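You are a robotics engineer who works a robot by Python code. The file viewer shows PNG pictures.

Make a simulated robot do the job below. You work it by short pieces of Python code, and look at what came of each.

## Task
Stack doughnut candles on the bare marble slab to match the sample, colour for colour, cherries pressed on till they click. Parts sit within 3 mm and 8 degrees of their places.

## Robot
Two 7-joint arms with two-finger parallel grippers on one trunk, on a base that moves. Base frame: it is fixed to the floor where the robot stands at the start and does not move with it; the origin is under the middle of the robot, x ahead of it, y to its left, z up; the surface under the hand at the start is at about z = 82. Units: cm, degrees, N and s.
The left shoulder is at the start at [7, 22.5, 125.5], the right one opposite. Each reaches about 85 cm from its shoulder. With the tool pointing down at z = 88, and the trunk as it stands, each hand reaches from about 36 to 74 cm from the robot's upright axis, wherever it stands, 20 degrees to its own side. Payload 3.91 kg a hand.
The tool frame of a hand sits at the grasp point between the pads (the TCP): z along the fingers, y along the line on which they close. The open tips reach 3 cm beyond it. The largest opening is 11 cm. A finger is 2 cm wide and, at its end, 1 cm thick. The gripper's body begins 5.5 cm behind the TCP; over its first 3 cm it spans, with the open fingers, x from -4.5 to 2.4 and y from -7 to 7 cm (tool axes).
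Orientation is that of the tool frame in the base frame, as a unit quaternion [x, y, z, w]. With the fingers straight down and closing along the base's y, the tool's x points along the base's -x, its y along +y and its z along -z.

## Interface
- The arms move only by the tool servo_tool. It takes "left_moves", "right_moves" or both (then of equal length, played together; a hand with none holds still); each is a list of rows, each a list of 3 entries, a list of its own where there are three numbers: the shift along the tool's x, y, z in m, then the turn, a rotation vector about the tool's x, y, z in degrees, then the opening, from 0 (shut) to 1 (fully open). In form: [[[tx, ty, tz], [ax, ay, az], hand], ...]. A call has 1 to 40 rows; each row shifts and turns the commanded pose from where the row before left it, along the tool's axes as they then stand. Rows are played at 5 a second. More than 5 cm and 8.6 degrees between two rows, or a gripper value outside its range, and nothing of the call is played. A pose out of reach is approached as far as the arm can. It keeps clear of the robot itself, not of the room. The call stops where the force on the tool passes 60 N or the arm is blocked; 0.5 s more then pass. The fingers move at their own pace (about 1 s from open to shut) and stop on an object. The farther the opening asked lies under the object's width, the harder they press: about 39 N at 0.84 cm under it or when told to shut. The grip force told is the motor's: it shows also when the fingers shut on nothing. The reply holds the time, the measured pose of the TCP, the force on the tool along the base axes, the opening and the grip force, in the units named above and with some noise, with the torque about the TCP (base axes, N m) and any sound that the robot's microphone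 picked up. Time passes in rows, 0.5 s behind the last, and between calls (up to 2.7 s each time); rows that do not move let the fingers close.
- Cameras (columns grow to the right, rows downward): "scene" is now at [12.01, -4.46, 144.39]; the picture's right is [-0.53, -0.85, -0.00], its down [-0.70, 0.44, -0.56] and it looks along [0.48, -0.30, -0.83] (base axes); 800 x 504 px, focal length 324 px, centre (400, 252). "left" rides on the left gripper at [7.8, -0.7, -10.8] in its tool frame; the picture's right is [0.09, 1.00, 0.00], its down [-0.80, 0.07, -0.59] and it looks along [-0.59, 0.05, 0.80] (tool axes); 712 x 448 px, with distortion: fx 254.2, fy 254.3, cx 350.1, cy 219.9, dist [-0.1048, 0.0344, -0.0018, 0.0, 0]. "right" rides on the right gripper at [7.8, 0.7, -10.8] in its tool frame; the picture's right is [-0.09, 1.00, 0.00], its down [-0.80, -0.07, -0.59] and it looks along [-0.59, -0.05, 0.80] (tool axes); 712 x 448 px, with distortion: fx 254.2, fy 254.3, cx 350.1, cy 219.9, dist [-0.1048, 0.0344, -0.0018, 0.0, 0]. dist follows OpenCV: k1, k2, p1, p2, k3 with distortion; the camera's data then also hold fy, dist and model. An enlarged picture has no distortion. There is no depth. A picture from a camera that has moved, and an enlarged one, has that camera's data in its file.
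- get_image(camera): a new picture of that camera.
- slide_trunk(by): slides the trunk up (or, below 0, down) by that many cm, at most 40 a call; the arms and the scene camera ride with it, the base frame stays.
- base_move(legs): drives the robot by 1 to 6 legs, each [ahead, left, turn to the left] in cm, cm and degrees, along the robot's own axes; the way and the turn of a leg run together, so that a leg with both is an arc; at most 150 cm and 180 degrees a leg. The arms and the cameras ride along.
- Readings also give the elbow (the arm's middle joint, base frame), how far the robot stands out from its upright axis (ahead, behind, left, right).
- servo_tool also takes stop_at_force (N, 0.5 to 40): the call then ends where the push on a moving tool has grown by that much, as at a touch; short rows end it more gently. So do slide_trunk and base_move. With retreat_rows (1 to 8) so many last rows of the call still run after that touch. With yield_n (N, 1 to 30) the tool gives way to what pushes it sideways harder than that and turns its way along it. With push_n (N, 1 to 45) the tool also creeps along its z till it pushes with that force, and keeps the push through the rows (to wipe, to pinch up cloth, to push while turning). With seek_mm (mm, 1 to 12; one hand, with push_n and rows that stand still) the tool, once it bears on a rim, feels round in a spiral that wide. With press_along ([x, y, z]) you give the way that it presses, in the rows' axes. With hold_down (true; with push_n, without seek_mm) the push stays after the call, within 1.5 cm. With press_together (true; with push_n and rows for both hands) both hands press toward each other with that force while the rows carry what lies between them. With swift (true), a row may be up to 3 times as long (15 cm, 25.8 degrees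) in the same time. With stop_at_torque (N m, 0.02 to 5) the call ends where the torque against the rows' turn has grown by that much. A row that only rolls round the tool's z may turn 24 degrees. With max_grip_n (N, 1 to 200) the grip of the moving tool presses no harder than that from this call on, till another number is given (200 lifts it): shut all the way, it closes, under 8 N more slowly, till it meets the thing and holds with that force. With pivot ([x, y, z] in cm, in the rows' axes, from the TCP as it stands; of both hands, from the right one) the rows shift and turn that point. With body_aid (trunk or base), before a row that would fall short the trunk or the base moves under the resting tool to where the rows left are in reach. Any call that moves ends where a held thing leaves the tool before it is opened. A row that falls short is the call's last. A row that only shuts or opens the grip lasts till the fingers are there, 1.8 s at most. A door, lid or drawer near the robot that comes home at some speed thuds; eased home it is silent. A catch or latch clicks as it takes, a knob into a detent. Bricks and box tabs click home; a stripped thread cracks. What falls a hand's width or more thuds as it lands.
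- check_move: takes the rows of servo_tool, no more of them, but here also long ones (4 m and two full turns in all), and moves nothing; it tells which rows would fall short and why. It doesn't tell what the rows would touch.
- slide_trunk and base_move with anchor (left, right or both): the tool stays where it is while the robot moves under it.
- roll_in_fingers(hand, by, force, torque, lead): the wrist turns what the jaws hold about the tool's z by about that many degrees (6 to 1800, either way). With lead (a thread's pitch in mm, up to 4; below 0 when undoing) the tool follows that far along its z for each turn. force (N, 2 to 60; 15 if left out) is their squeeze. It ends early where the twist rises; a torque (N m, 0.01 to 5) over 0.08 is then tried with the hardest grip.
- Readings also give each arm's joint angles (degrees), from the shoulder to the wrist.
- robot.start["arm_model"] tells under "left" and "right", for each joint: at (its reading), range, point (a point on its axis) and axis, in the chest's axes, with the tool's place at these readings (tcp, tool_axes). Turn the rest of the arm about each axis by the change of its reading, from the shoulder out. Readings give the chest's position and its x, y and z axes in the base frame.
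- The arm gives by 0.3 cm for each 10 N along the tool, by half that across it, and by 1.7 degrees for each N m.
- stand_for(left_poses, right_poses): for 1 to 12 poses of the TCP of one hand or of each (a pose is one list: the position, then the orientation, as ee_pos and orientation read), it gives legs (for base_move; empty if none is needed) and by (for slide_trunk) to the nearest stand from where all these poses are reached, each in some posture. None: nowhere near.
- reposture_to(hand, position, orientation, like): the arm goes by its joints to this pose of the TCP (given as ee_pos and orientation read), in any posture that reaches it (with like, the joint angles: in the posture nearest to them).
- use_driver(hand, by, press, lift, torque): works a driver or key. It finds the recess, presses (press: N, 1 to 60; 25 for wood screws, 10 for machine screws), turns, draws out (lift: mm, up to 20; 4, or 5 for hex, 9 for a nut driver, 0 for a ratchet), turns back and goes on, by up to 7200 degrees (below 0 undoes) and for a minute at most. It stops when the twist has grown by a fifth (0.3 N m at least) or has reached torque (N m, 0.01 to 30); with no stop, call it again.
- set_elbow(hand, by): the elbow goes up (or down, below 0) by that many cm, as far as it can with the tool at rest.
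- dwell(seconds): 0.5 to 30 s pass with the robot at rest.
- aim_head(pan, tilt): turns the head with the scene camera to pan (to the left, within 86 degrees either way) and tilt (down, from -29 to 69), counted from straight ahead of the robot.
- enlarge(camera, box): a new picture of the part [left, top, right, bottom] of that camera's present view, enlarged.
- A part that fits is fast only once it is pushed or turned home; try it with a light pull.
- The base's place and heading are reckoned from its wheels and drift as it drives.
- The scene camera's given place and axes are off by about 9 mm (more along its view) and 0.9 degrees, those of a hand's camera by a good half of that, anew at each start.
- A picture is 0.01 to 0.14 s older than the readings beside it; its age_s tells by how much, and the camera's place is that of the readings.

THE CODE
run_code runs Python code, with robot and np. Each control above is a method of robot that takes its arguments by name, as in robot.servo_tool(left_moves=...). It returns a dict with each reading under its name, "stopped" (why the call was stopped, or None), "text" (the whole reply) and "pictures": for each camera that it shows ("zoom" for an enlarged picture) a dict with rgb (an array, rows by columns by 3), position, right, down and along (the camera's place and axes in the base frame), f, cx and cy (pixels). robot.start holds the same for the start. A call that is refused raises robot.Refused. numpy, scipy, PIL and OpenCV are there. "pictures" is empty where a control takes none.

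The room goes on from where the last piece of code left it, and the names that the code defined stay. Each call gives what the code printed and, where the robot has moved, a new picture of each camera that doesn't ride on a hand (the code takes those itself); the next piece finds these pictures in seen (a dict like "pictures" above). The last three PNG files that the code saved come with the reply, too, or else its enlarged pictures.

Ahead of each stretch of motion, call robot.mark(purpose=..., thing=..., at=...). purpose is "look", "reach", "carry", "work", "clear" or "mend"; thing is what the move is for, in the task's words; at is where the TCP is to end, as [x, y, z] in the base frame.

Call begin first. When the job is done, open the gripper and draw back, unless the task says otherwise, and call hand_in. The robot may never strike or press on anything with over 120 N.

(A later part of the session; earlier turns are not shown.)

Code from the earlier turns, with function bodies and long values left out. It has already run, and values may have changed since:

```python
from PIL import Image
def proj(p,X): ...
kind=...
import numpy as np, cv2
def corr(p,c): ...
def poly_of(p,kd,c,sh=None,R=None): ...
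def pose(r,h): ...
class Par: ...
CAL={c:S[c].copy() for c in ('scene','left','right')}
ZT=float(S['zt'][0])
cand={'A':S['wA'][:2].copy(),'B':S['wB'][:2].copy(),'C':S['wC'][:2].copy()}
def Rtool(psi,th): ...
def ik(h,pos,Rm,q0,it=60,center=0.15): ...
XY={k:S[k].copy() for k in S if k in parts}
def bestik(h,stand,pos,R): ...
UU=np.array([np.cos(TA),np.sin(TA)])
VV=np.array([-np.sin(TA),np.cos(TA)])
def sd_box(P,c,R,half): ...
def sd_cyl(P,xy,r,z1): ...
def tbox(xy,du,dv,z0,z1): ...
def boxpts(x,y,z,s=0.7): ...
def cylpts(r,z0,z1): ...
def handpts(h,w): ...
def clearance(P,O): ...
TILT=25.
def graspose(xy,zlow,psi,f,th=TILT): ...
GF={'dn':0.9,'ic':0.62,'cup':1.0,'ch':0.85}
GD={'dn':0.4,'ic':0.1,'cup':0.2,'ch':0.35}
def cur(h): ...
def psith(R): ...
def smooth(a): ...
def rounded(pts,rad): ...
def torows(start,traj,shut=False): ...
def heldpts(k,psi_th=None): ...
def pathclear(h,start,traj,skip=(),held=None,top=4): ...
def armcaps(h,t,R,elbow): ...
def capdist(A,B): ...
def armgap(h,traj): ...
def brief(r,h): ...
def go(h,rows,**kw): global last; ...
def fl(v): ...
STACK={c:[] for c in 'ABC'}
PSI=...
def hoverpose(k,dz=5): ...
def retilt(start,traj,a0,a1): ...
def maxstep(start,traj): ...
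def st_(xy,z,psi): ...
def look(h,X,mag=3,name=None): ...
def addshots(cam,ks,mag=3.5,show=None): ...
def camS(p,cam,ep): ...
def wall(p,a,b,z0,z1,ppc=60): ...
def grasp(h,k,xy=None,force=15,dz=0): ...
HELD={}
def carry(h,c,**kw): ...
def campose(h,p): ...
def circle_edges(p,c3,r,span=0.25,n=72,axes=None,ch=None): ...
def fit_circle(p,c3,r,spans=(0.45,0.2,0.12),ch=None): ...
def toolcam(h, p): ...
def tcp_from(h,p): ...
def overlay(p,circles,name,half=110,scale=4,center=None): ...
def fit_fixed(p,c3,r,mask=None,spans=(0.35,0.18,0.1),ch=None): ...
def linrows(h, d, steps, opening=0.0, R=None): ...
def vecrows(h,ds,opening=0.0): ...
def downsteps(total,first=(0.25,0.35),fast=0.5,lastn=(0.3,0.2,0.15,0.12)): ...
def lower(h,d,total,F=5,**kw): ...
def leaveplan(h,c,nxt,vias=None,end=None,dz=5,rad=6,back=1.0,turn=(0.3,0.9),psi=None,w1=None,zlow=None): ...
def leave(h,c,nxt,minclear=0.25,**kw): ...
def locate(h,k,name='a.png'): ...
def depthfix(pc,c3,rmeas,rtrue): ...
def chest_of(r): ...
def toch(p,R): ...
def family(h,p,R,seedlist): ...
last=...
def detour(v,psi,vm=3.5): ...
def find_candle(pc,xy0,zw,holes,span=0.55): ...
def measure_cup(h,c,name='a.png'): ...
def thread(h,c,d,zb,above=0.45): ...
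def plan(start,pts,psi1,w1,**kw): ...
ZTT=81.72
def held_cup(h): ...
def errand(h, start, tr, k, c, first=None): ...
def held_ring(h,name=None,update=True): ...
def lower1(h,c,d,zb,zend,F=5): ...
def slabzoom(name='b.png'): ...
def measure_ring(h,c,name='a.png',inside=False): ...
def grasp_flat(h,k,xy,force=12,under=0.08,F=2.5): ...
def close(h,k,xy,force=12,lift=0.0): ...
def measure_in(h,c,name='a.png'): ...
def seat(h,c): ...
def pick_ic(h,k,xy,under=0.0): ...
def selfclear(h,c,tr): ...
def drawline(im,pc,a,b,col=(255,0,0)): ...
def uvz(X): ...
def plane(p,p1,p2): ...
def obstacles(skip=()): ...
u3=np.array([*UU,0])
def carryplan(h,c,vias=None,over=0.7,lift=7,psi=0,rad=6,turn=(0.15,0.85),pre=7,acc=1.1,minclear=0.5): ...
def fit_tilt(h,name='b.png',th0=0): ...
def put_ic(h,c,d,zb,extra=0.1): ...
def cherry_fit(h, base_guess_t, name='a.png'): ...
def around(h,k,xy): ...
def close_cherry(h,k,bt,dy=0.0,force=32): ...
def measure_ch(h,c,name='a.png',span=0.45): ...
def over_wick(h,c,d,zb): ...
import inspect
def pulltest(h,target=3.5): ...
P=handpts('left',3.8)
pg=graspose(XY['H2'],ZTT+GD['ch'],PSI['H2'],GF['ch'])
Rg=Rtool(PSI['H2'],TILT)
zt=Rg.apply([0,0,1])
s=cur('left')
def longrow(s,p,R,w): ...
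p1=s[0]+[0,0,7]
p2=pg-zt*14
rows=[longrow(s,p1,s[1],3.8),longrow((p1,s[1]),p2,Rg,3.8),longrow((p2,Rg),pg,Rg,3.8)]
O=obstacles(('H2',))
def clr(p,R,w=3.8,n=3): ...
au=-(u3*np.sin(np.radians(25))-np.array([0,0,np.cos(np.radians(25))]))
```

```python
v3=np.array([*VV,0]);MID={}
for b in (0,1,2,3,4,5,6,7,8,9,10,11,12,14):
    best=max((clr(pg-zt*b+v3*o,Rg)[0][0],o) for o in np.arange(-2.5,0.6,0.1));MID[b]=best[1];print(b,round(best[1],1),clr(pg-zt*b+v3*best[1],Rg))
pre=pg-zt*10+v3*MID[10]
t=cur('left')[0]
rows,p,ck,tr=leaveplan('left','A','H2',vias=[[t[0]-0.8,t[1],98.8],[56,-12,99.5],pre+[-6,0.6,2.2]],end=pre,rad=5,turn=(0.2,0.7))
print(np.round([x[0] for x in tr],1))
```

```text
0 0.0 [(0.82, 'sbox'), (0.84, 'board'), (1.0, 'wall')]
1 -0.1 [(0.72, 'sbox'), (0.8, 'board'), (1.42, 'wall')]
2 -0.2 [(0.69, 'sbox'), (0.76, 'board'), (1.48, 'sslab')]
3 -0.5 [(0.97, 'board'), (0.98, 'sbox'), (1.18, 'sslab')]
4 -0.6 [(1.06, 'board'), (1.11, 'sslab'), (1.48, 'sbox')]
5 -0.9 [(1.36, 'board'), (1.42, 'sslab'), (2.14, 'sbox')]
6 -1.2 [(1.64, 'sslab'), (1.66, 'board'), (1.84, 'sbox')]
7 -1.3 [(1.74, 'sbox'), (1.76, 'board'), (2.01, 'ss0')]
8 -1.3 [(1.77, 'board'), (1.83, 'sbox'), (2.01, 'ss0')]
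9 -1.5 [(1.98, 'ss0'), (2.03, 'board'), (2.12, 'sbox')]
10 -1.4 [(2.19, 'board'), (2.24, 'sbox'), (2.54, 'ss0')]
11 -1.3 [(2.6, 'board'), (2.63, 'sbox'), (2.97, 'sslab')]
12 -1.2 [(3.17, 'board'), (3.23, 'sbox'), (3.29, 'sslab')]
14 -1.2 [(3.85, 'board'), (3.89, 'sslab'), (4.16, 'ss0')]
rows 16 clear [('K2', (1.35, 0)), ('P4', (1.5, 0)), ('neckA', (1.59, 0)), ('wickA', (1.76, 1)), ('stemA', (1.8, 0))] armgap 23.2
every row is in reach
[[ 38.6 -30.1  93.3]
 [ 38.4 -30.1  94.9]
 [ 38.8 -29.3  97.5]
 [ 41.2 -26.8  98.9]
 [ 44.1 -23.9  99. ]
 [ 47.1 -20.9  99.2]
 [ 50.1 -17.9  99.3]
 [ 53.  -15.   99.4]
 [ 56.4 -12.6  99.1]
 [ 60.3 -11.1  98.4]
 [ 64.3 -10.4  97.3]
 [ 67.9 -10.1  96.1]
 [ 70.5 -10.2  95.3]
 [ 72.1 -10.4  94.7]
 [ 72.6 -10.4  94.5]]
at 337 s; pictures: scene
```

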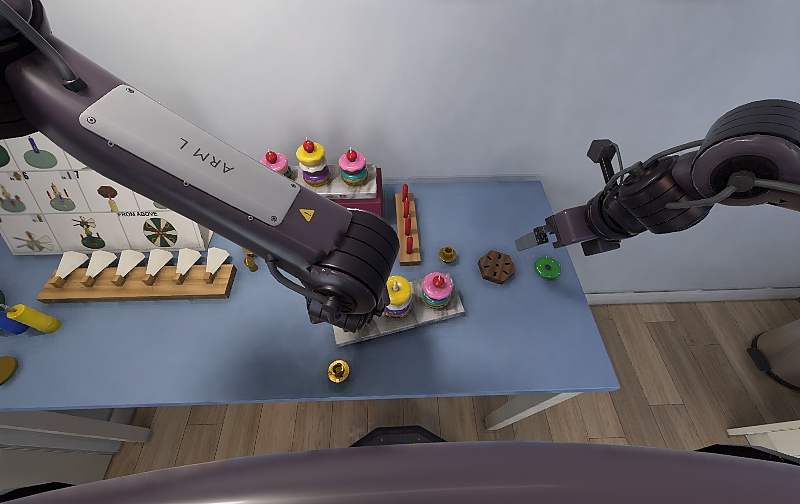

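```python
s=(cur('left')[0],cur('left')[1],3.8)
pc_=pathclear('left',s,tr,skip=('H3',),top=20);print(pc_)
dd=dict(pc_);assert all(dd.get(k,(9,))[0]>1.8 for k in ('ss0','board','sbox','sslab'))
r=leave('left','A','H2',vias=[[t[0]-0.8,t[1],98.8],[56,-12,99.5],pre+[-6,0.6,2.2]],end=pre,rad=5,turn=(0.2,0.7))
im=robot.get_image(camera='left')['pictures']['left'];Image.fromarray(im['rgb'].astype('uint8')).save('b.png')
xy=locate('left','H2')
```

```text
[('K2', (1.35, 0)), ('P4', (1.5, 0)), ('neckA', (1.59, 0)), ('wickA', (1.76, 1)), ('stemA', (1.8, 0)), ('board', (2.19, 14)), ('sbox', (2.23, 13)), ('sslab', (2.26, 11)), ('Y', (2.38, 0)), ('P3', (2.49, 0)), ('ss0', (2.54, 14)), ('W', (2.85, 0)), ('C1', (2.96, 0)), ('T1', (3.8, 0)), ('sw0', (3.81, 14)), ('C3', (3.95, 0)), ('stemB', (4.2, 0)), ('neckB', (4.26, 0)), ('wickB', (4.46, 0)), ('V', (4.55, 0))]
rows 16 clear [('K2', (1.35, 0)), ('P4', (1.5, 0)), ('neckA', (1.59, 0)), ('wickA', (1.76, 1)), ('stemA', (1.8, 0))] armgap 23.2
every row is in reach
left t 341.7 pos [ 72.56 -10.53  94.76] psi/th [-3.8 25.2] w 3.83 grip 0.1 F [-0.2, 0.0, 0.3] M [-0.01, 0.06, -0.01] q [99, 43, -121, 72, -49, -2, -49] stopped None chest z 125.82
   >> left joints allow a turn about the tool's z of: [130.0, -360.0]
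aim [ 72.57 -10.4   94.5 ]
H2 seen [77.91 -9.55] map [78.  -9.4] cam-read [ 0.1   0.03 -0.15] (90, np.float64(-0.24), np.float64(0.24))
at 342 s; pictures: scene, b.png, a.png
```

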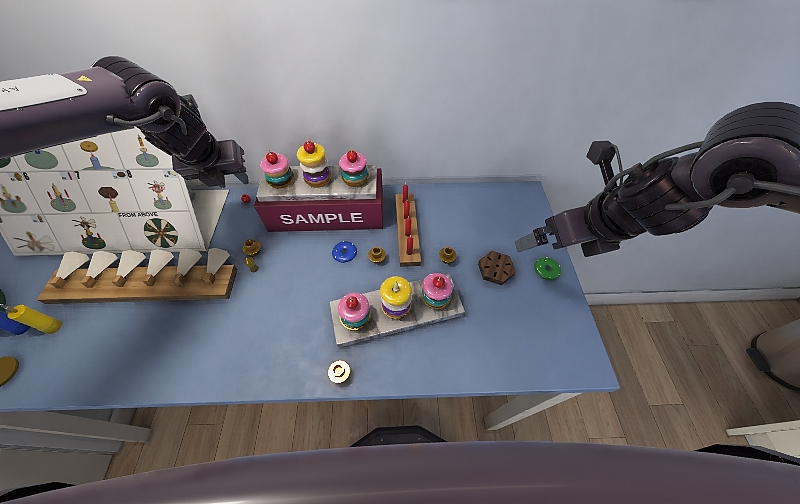

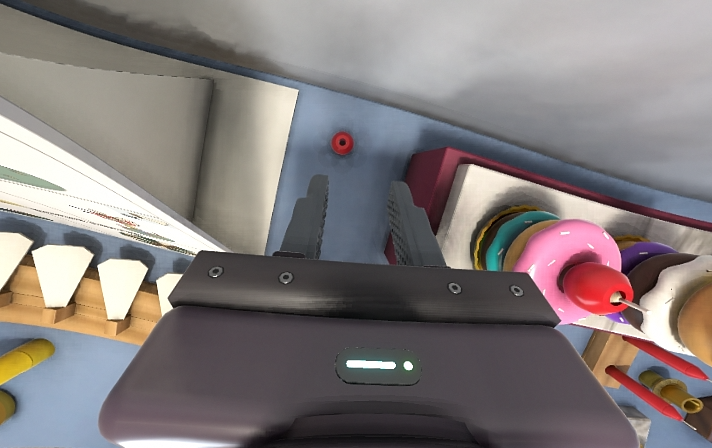

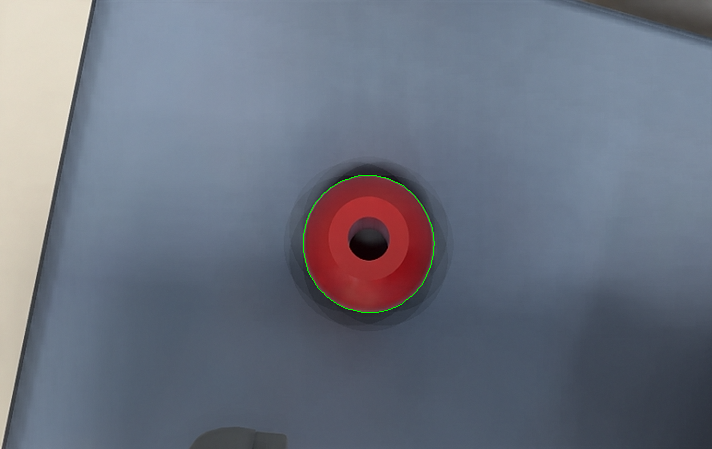

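```python
z=robot.enlarge(camera='left',box=[100,0,612,322])['pictures']['zoom'];pc=corr(z,CAL['left'])
im=z['rgb'].astype('uint8').copy();im=cv2.resize(im,None,fx=2,fy=2,interpolation=cv2.INTER_CUBIC)
def W(u,v,zz): return np.array([*(UU*u+VV*v),zz])
def ln(a,b,col):
    Q=np.linspace(a,b,40);dep=(Q-pc['position'])@np.array(pc['along']) if isinstance(pc,dict) and 'position' in pc else np.ones(40)*5
    for q,dp in zip(Q,dep):
        if dp>1:
            uv=np.array(proj(pc,q)).ravel()*2
            if np.all(np.abs(uv)<5000): cv2.circle(im,(int(uv[0]),int(uv[1])),2,col,-1)
def boxdraw(o,col):
    _,c,Rm,hs=o
    import itertools
    C=[c+Rm@(np.array(sg)*hs) for sg in itertools.product((-1,1),repeat=3)]
    for i in range(8):
        for j in range(i+1,8):
            if bin(i^j).count('1')==1: ln(C[i],C[j],col)
O=obstacles(('H2',))
boxdraw(O['sbox'],(0,255,0));boxdraw(O['board'],(255,0,0));boxdraw(O['plate'],(255,255,0));boxdraw(O['sslab'],(0,255,255))
ln(W(82.8,-10,ZTT),W(82.8,30,ZTT),(255,0,255))
Image.fromarray(im).save('a.png')
z2=robot.enlarge(camera='scene',box=[150,110,300,230])['pictures']['zoom'];Image.fromarray(z2['rgb'].astype('uint8')).save('b.png')
```

```text
at 342 s; pictures: a.png, b.png
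```

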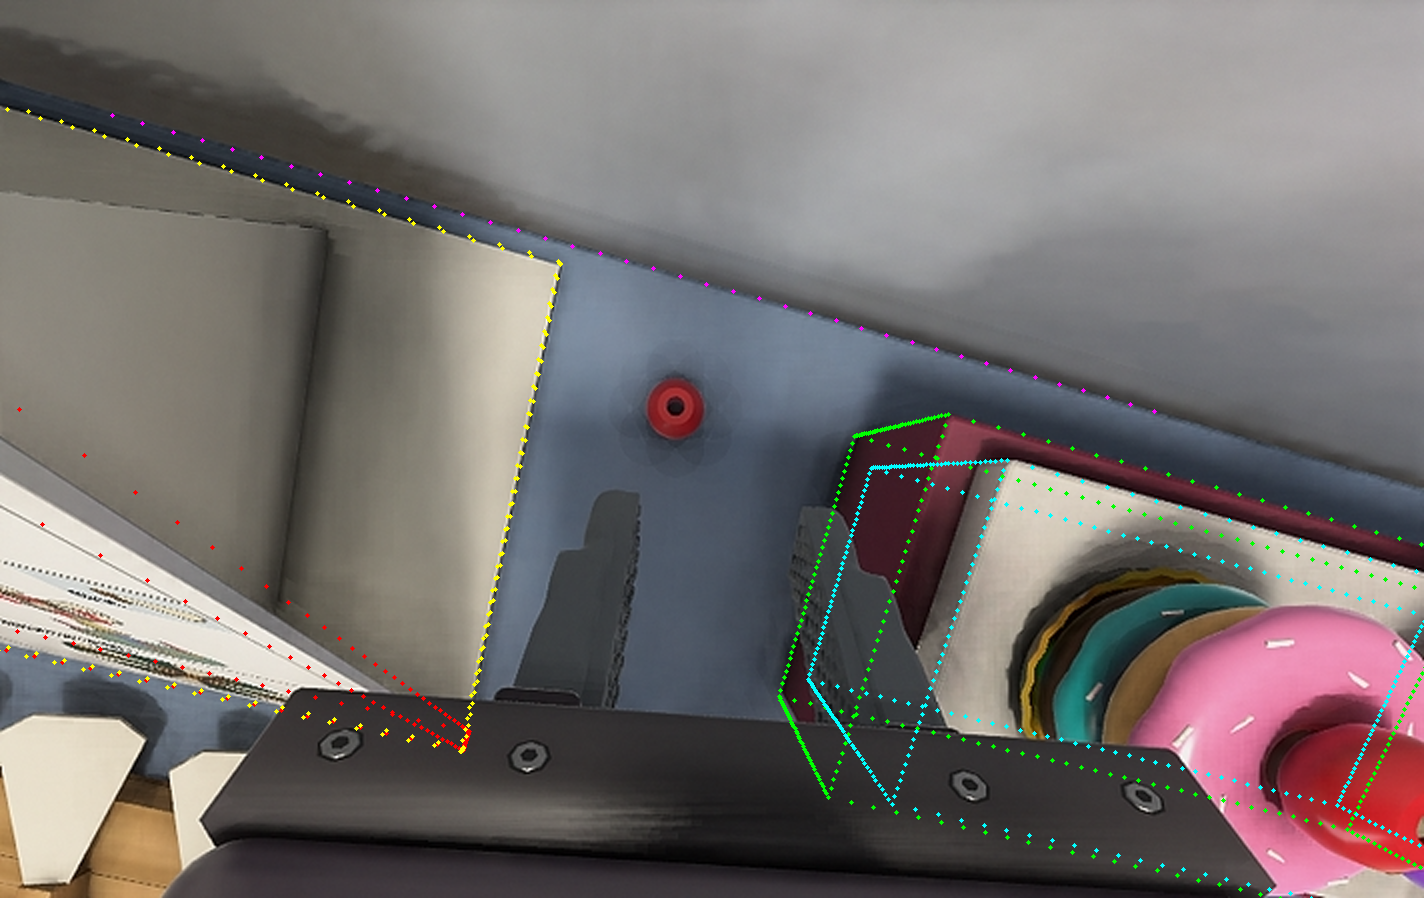

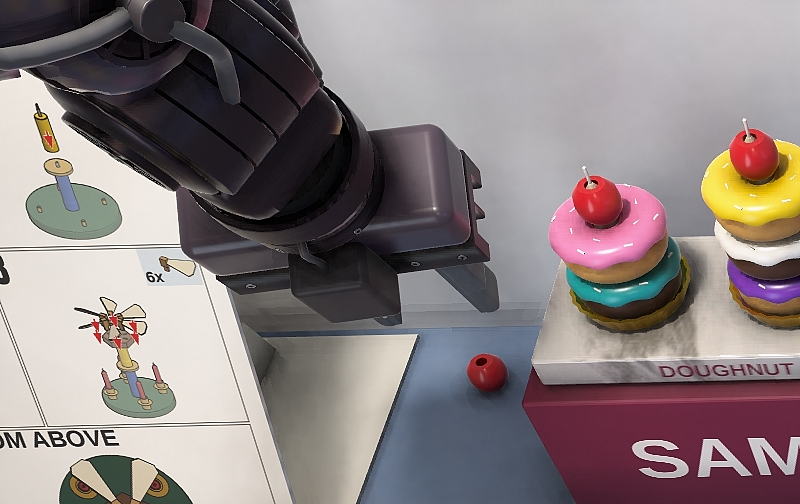

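```python
XY['H2']=np.array([77.91,-9.55])
xy=np.array([77.86,-9.55])
pg=graspose(xy,ZTT+GD['ch'],PSI['H2'],GF['ch'])
s=cur('left');s=(s[0],s[1],3.8)
tr=plan(s,[pg-zt*6+v3*(-1.0),pg-zt*2.5+v3*(-0.12),pg],PSI['H2'],3.8,rad=2,turn=(0,0.5),vmax=0.6,acc=0.25)
print(len(tr),pathclear('left',s,tr,skip=('H2',),top=5),pathclear('left',s,tr,top=2))
rows=torows(s,tr);ck=robot.check_move(left_moves=rows)['text'];print(ck);assert ck=='every row is in reach'
assert pathclear('left',s,tr,skip=('H2',))[0][1][0]>0.5
robot.mark(purpose="reach",thing="cherry",at=fl(pg))
r=go('left',rows,stop_at_force=4);print('aim',np.round(pg,2))
t,R=pose(r,'left');bt=R.inv().apply(np.array([*xy,ZTT])-t)
_=cherry_fit('left',bt)
z2=robot.enlarge(camera='scene',box=[150,110,300,230])['pictures']['zoom'];Image.fromarray(z2['rgb'].astype('uint8')).save('b.png')
```

```text
20 [('sbox', (0.52, 15)), ('board', (0.86, 14)), ('sslab', (1.04, 11)), ('wall', (1.1, 19)), ('ss0', (1.98, 3))] [('sbox', (0.52, 15)), ('H2', (0.74, 16))]
every row is in reach
left t 346.8 pos [77.13 -9.33 85.33] psi/th [-4.2 25.1] w 3.83 grip 0.1 F [-0.8, 0.0, -0.6] M [-0.01, 0.0, 0.0] q [84, 30, -122, 46, -38, 6, -55] stopped None chest z 125.82
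   >> left joints allow a turn about the tool's z of: [130.0, -360.0]
aim [76.96 -9.49 85.44]
cherry: equator [77.878 -9.479 82.79 ] 1.089 0.0046 top [77.9   -9.466 83.79 ] 80 80 lean deg [1.2 0.7] tool [-0.258  0.07   2.727]
at 347 s; pictures: scene, a.png, b.png
```

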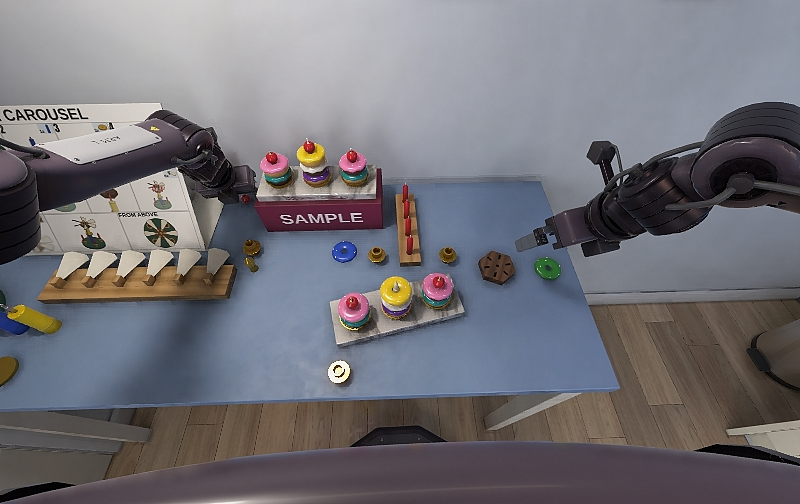

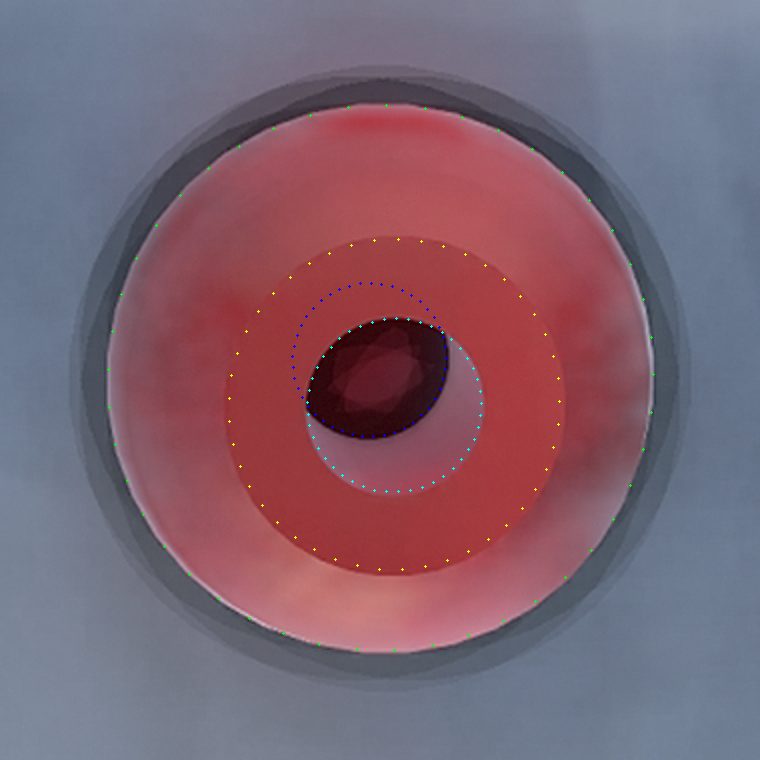

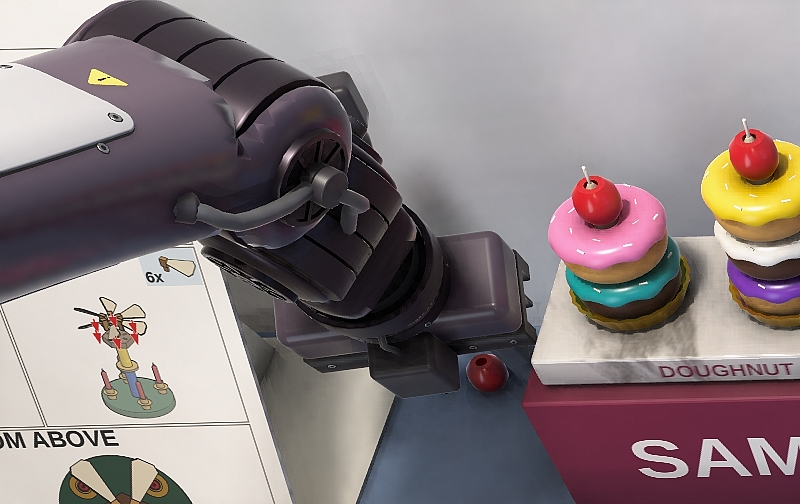

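```python
t,R=pose(last,'left');bt=R.inv().apply(_[3]-[0,0,1.03]-_[1]);print(bt)
oc,tc=close_cherry('left','H2',bt)
print(HELD['left'])
s=cur('left')[0]
vias=[s-zt*2.5+v3*(-0.25),s-zt*6+v3*(-1.15),s-zt*11+v3*(-1.4),[58,-13,100.5],[42,-33,100.5]]
rows,p,ck=carryplan('left','B',vias=vias,rad=[1.5,2.5,4,7,5],over=0.6,acc=0.45,turn=(0.4,0.9))
tr=plan(cur('left'),vias+[p],0,cur('left')[2],rad=[1.5,2.5,4,7,5],turn=(0.4,0.9),acc=0.45)
print(np.round([x[0] for x in tr],1));print(pathclear('left',cur('left'),tr,held='H2',top=12))
```

```text
[-0.69988004  0.07144279  3.65952966]
left t 348.5 pos [76.93 -9.51 85.52] psi/th [-4.1 24.8] w 1.98 grip 30.5 F [0.7, -0.9, 1.3] M [0.0, -0.01, -0.02] q [84, 30, -122, 46, -39, 6, -55] stopped None chest z 125.82
   >> left joints allow a turn about the tool's z of: [130.0, -360.0]
cherry: equator [77.873 -9.467 82.849] 1.081 0.0082 top [77.895 -9.444 83.849] 77 79 lean deg [1.3 1.3] tool [-0.288  0.012  2.715]
{'k': 'H2', 'base': array([-0.72172196,  0.01473826,  3.64933306]), 'up': array([ 0.4213688 , -0.00296102, -0.90688454])}
rows 23 clear [('sbox', (0.52, 1)), ('wickB', (0.56, 22)), ('sslab', (0.95, 3)), ('board', (0.98, 2))] armgap 15.1
every row is in reach
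[[ 76.8  -9.5  85.7]
 [ 76.5  -9.6  86.3]
 [ 76.   -9.7  87.3]
 [ 75.3  -9.9  88.7]
 [ 74.4 -10.3  90.5]
 [ 73.3 -10.5  92.7]
 [ 71.6 -10.7  95. ]
 [ 68.8 -11.1  96.6]
 [ 65.2 -11.7  97.9]
 [ 61.4 -12.7  99.2]
 [ 57.8 -14.6 100.1]
 [ 54.6 -17.3 100.5]
 [ 52.  -20.5 100.5]
 [ 49.4 -23.8 100.5]
 [ 47.  -26.8 100.5]
 [ 44.9 -29.4 100.5]
 [ 43.1 -31.7 100.3]
 [ 41.7 -33.7 100. ]
 [ 40.5 -35.3  99.5]
 [ 39.7 -36.5  99.1]
 [ 39.1 -37.4  98.7]
 [ 38.8 -38.   98.5]
 [ 38.7 -38.1  98.4]]
[('sbox', (0.52, 1)), ('wickB', (0.56, 22)), ('sslab', (0.95, 3)), ('board', (0.98, 2)), ('wall', (1.17, 0)), ('neckB', (1.39, 22)), ('ss0', (1.87, 5)), ('stemB', (3.29, 22)), ('sw0', (3.36, 7)), ('plate', (3.43, 0)), ('Y', (3.48, 22)), ('P3', (3.63, 22))]
at 348 s; pictures: scene, b.png
```

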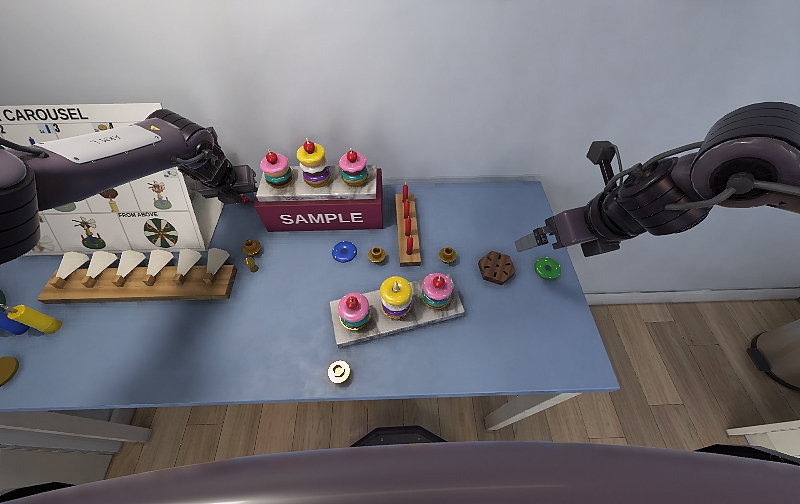

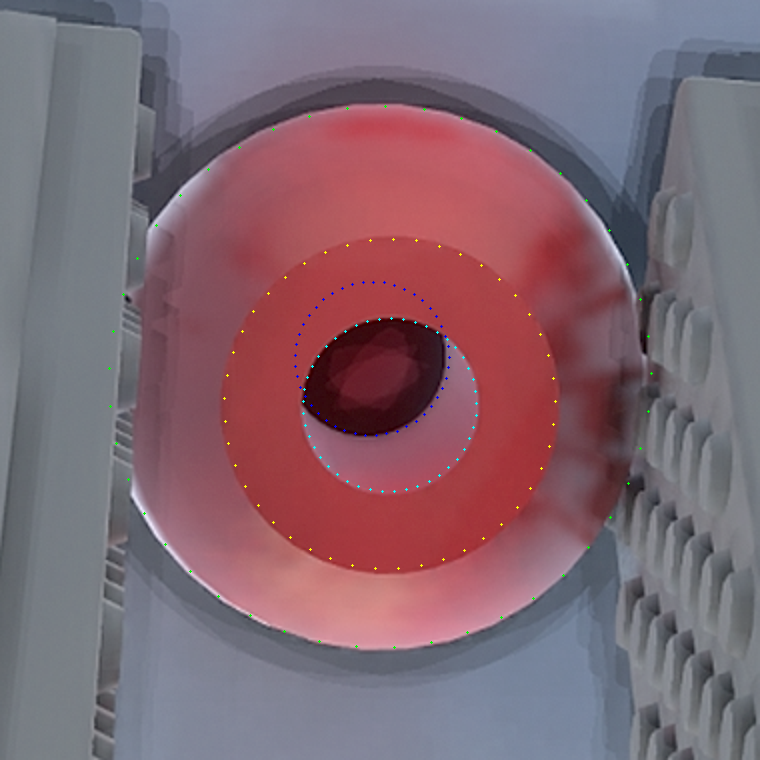

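```python
vias=[s-zt*2.5+v3*(-0.03),s-zt*6+v3*(-0.95),s-zt*11+v3*(-1.25),[58,-12.5,100.5],[42,-33,100.5]]
kw=dict(vias=vias,rad=[1.5,2.5,4,7,5],over=0.65,acc=0.4,turn=(0.4,0.9))
r=carry('left','B',**kw)
d,zb=measure_ch('left','B')
```

```text
rows 25 clear [('sbox', (0.57, 2)), ('wickB', (0.6, 24)), ('board', (0.83, 3)), ('sslab', (1.09, 4))] armgap 15.1
every row is in reach
left t 354.3 pos [ 38.65 -38.04  98.29] psi/th [-0.3 25.2] w 1.98 grip 30.1 F [1.0, 0.1, 0.7] M [0.0, 0.01, 0.0] q [116, -2, -116, 117, -70, -8, 38] stopped None chest z 125.72
   >> left joints allow a turn about the tool's z of: [160.0, -130.0]
aim [ 38.66 -38.15  98.47]
top [ 39.391 -37.862  96.707] 90 moved [0.001 0.018] candle [ 39.377 -38.086] 11.9 4.2 cam-read [-0.15  0.17  0.1 ] offset [-0.015 -0.224] bottom z 94.73
at 354 s; pictures: scene, a.png
```

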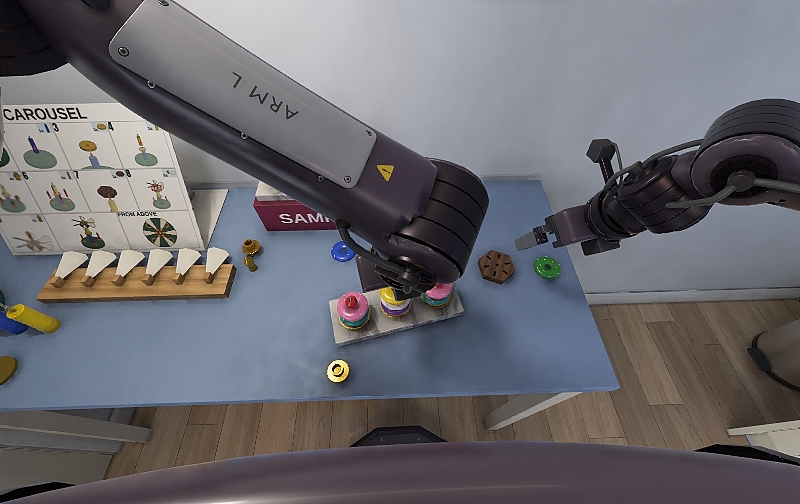

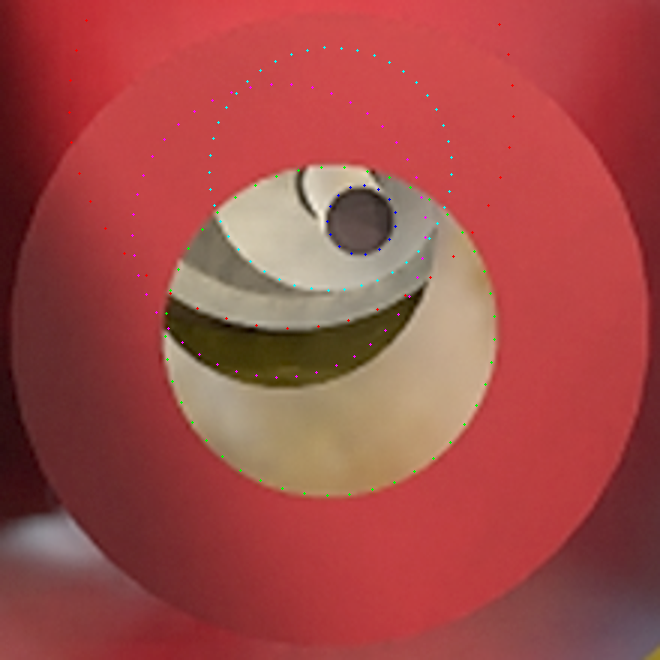

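```python
r=over_wick('left','B',d*0.9,zb)
d,zb=measure_ch('left','B',span=0.25)
```

```text
left t 355.5 pos [ 38.56 -38.25  97.16] psi/th [-0.1 25.1] w 1.98 grip 30.4 F [0.7, -0.4, -0.2] M [0.03, -0.01, 0.02] q [115, -3, -117, 116, -70, -9, 38] stopped None chest z 125.72
   >> left joints allow a turn about the tool's z of: [140.0, -140.0]
top [ 39.52  -38.148  95.437] 90 moved [-0.002  0.022] candle [ 39.484 -38.144] 9.3 4.8 cam-read [ 0.07  0.1  -0.04] offset [-0.037  0.004] bottom z 93.53
at 355 s; pictures: scene, a.png
```

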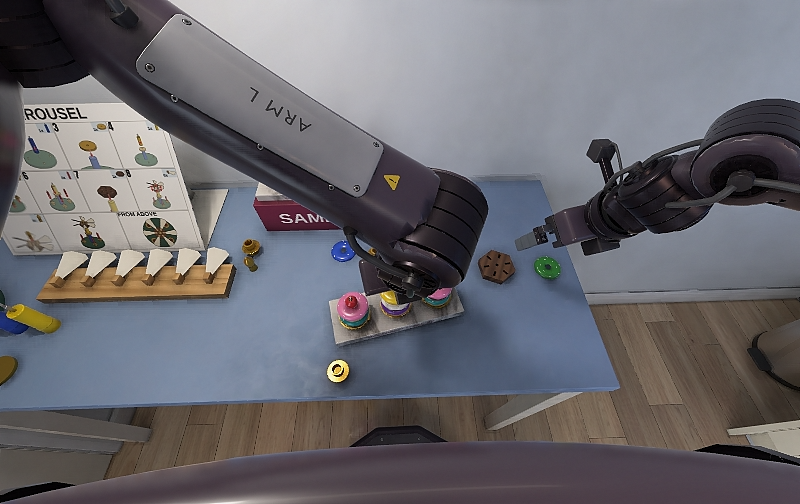

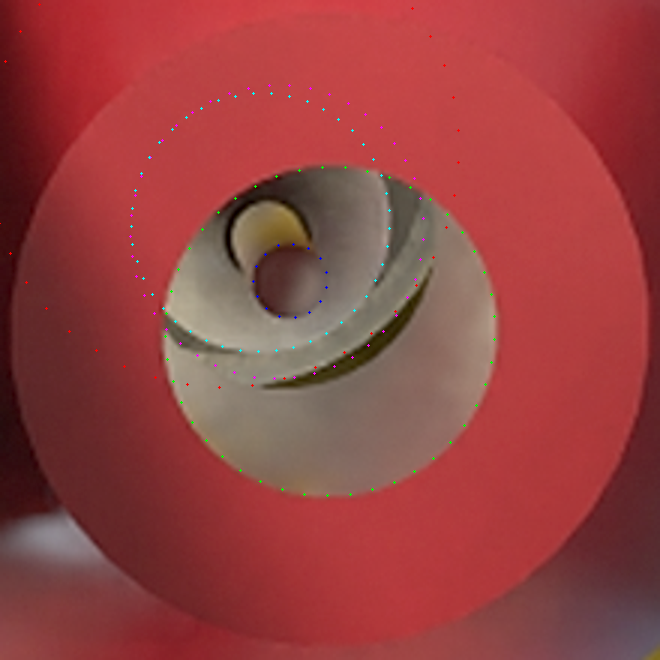

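```python
print(seat('left','B'))
r=lower('left',d*0.5,zb-seat('left','B'),F=6,first=(0.15,0.2,0.25),lastn=(0.25,0.2,0.15,0.12))
t,R=pose(last,'left');hb=t+R.apply(HELD['left']['base']);z=look('left',hb+[0,0,1.5],5);Image.fromarray(z['rgb'].astype('uint8')).save('a.png')
```

```text
91.37848023954292
left t 357.5 pos [ 38.55 -38.22  95.18] psi/th [-0.1 25.2] w 1.98 grip 30.6 F [0.5, -0.7, 4.0] M [0.04, 0.0, 0.01] q [112, -4, -119, 114, -69, -12, 38] stopped None chest z 125.73
   >> left joints allow a turn about the tool's z of: [120.0, -140.0]
   >> heard: snap
bottom now [ 39.45 -38.23  91.57]
at 357 s; pictures: scene, a.png
```

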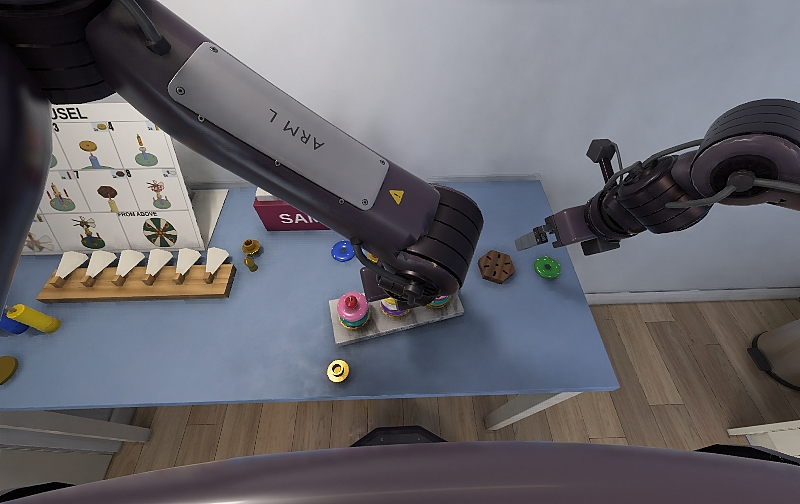

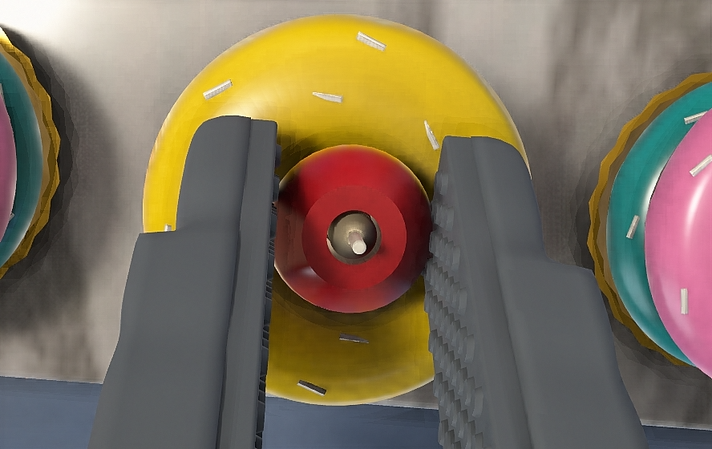

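```python
r=pulltest('left')
t,R=pose(last,'left');hb=t+R.apply(HELD['left']['base']);print(hb);z=look('left',hb+[0,0,1.5],5);Image.fromarray(z['rgb'].astype('uint8')).save('a.png')
rows,p,ck,tr=leaveplan('left','B',None,vias=[[t[0]-0.8,t[1],102]],end=[44,-12,99],psi=0,w1=11,rad=4)
print(np.round([np.r_[x[0],x[2]] for x in tr],1))
```

```text
left t 358.8 pos [ 38.56 -38.21  95.18] psi/th [-0.2 25.3] w 1.98 grip 29.8 F [2.2, -1.0, -4.5] M [-0.13, -0.05, 0.02] q [112, -4, -119, 115, -69, -12, 38] stopped None chest z 125.68
   >> left joints allow a turn about the tool's z of: [130.0, -140.0]
rose 0.0 of 0.32
[ 39.46662044 -38.22511715  91.57215544]
rows 13 clear [('Y', (1.33, 0)), ('P3', (1.48, 0)), ('neckB', (1.52, 0)), ('wickB', (1.72, 0)), ('stemB', (1.77, 0))] armgap 15.0
every row is in reach
[[ 38.5 -38.2  95.7   3.8]
 [ 38.3 -38.2  97.2   3.8]
 [ 38.1 -38.   99.8   3.8]
 [ 38.5 -35.2 101.6   3.8]
 [ 39.4 -31.4 101.2   3.8]
 [ 40.3 -27.6 100.8   3.8]
 [ 41.2 -23.8 100.3  11. ]
 [ 42.1 -20.   99.9  11. ]
 [ 42.9 -16.5  99.5  11. ]
 [ 43.5 -14.   99.2  11. ]
 [ 43.9 -12.5  99.1  11. ]
 [ 44.  -12.   99.   11. ]]
at 359 s; pictures: scene, a.png
```

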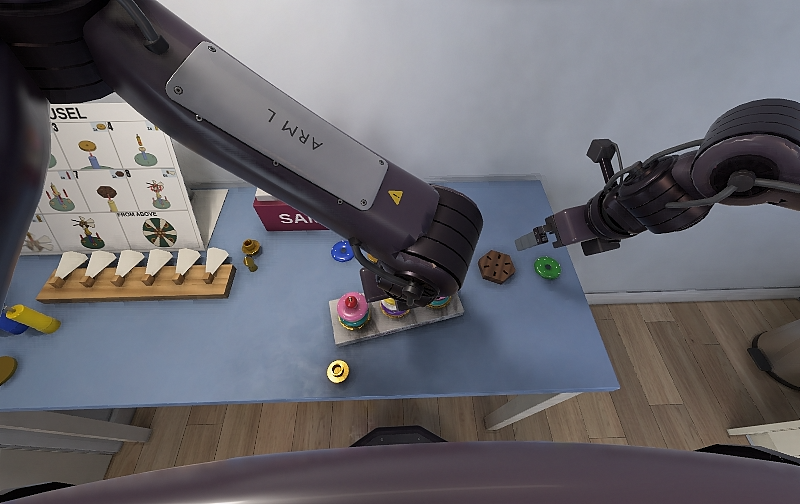

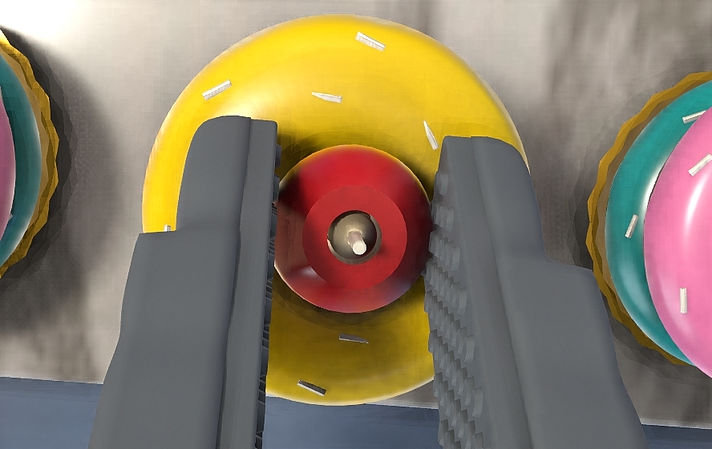

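```python
r=leave('left','B',None,vias=[[t[0]-0.8,t[1],102]],end=[44,-10,99],psi=0,w1=11,rad=4)
z1=robot.enlarge(camera='scene',box=[320,255,475,353])['pictures']['zoom'];Image.fromarray(z1['rgb'].astype('uint8')).save('a.png')
z2=robot.enlarge(camera='scene',box=[245,125,395,220])['pictures']['zoom'];Image.fromarray(z2['rgb'].astype('uint8')).save('b.png')
imR=robot.get_image(camera='right')['pictures']['right']['rgb'];imL=robot.get_image(camera='left')['pictures']['left']['rgb']
Image.fromarray(np.vstack([imL,imR]).astype('uint8')).save('c.png')
```

```text
rows 13 clear [('Y', (1.36, 0)), ('P3', (1.51, 0)), ('neckB', (1.52, 0)), ('wickB', (1.72, 0)), ('stemB', (1.79, 0))] armgap 15.0
every row is in reach
left t 363.6 pos [ 44.04 -10.09  98.98] psi/th [-0.2 25. ] w 10.98 grip 0.0 F [1.0, 0.3, -0.6] M [0.01, -0.02, -0.03] q [120, 74, -128, 140, -72, -25, -15] stopped None chest z 125.56
   >> left joints allow a turn about the tool's z of: [150.0, -180.0]
aim [ 44. -10.  99.]
at 364 s; pictures: scene, a.png, b.png, c.png
```

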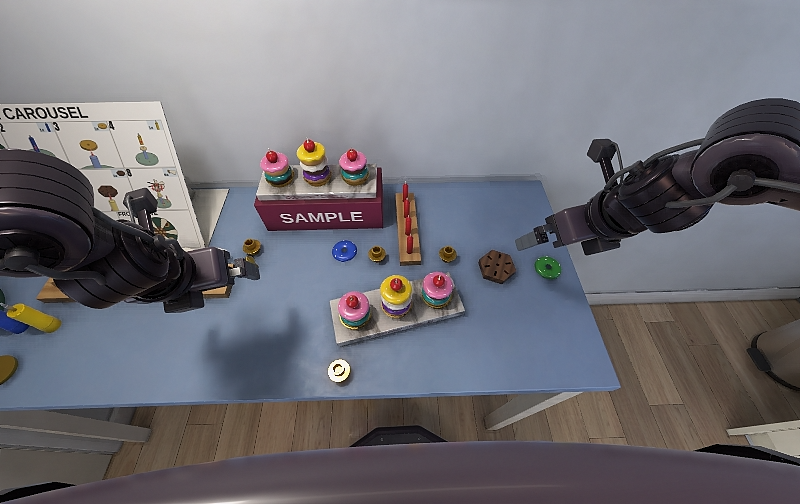

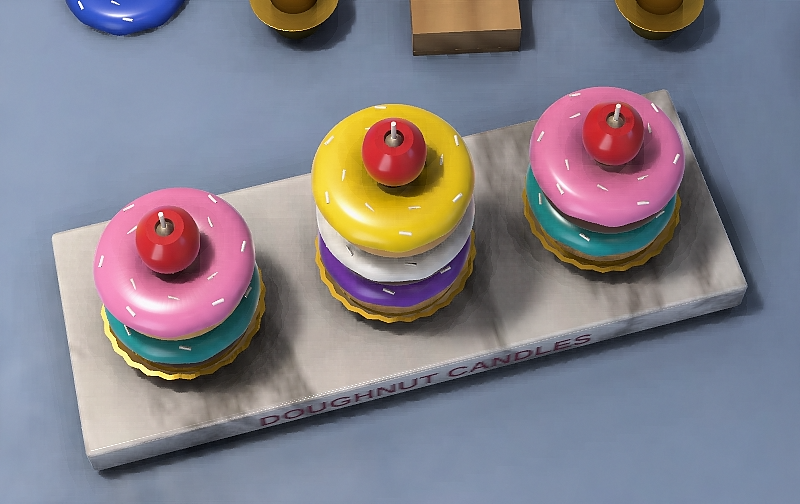

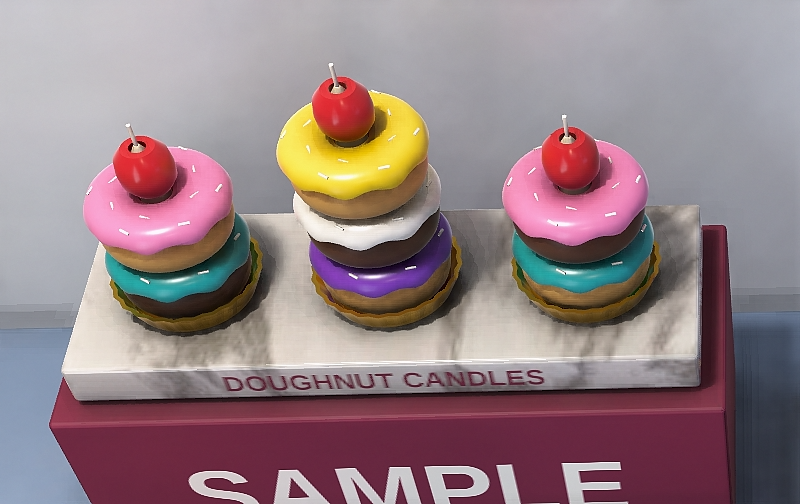

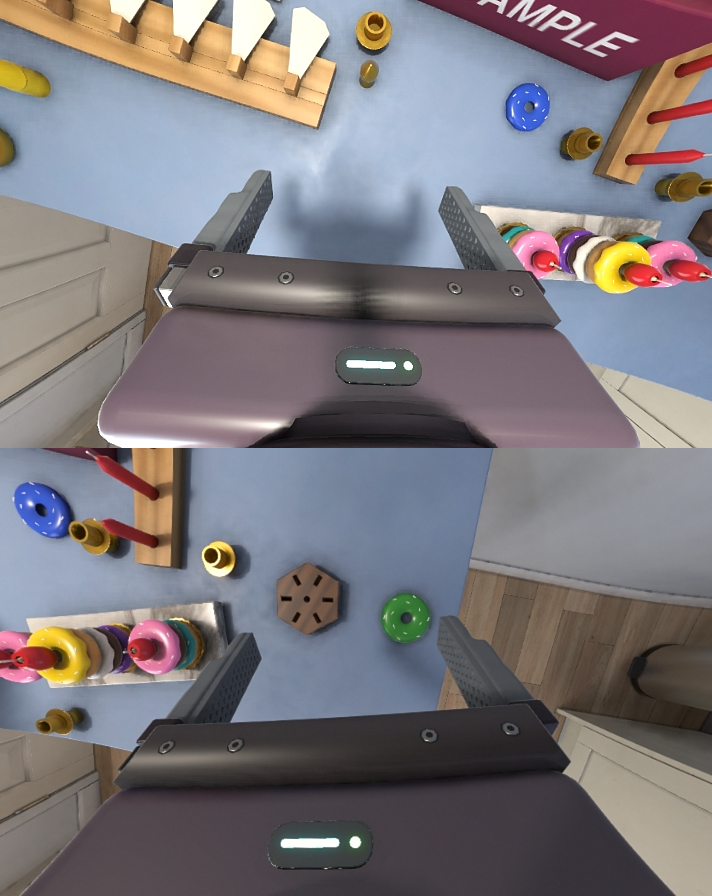

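```python
zl=robot.enlarge(camera='left',box=[490,180,712,320])['pictures']['zoom']
zr=robot.enlarge(camera='right',box=[0,130,230,275])['pictures']['zoom']
Image.fromarray(np.vstack([zl['rgb'],zr['rgb'][:, :zl['rgb'].shape[1]]]).astype('uint8')).resize((1068,1347),Image.LANCZOS).save('a.png')
print(STACK)
# overlay ideal rings on the side views
ims=[]
for h,z in (('left',zl),('right',zr)):
    pc=corr(z,CAL[h]);im=cv2.resize(z['rgb'].astype('uint8'),None,fx=1.5,fy=1.5,interpolation=cv2.INTER_CUBIC)
    for c in 'ABC':
        for k,zs in STACK[c]:
            if kind[k] in('ic','ch'):
                pl=poly_of(pc,kind[k],np.array([*cand[c],zs]))
                cv2.polylines(im,[(pl*1.5).astype(np.int32)],True,(0,255,0),1)
    ims.append(im)
w=min(i.shape[1] for i in ims);Image.fromarray(np.vstack([i[:,:w] for i in ims])).save('b.png')
```

```text
{'A': [('G3', 83.66), ('C3', 83.97), ('T1', 85.32), ('P4', 86.42), ('K2', 87.77), ('H3', np.float64(88.95718474775742))], 'B': [('G1', 83.66), ('P2', 83.97), ('V', 85.32), ('C1', 86.42), ('W', 87.77), ('P3', 88.87), ('Y', 90.22), ('H2', np.float64(91.37848023954292))], 'C': [('G2', 83.72), ('P1', 83.97), ('T2', 85.32), ('C2', 86.42), ('K1', 87.77), ('H1', np.float64(88.95112698959754))]}
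at 364 s; pictures: a.png, b.png
```

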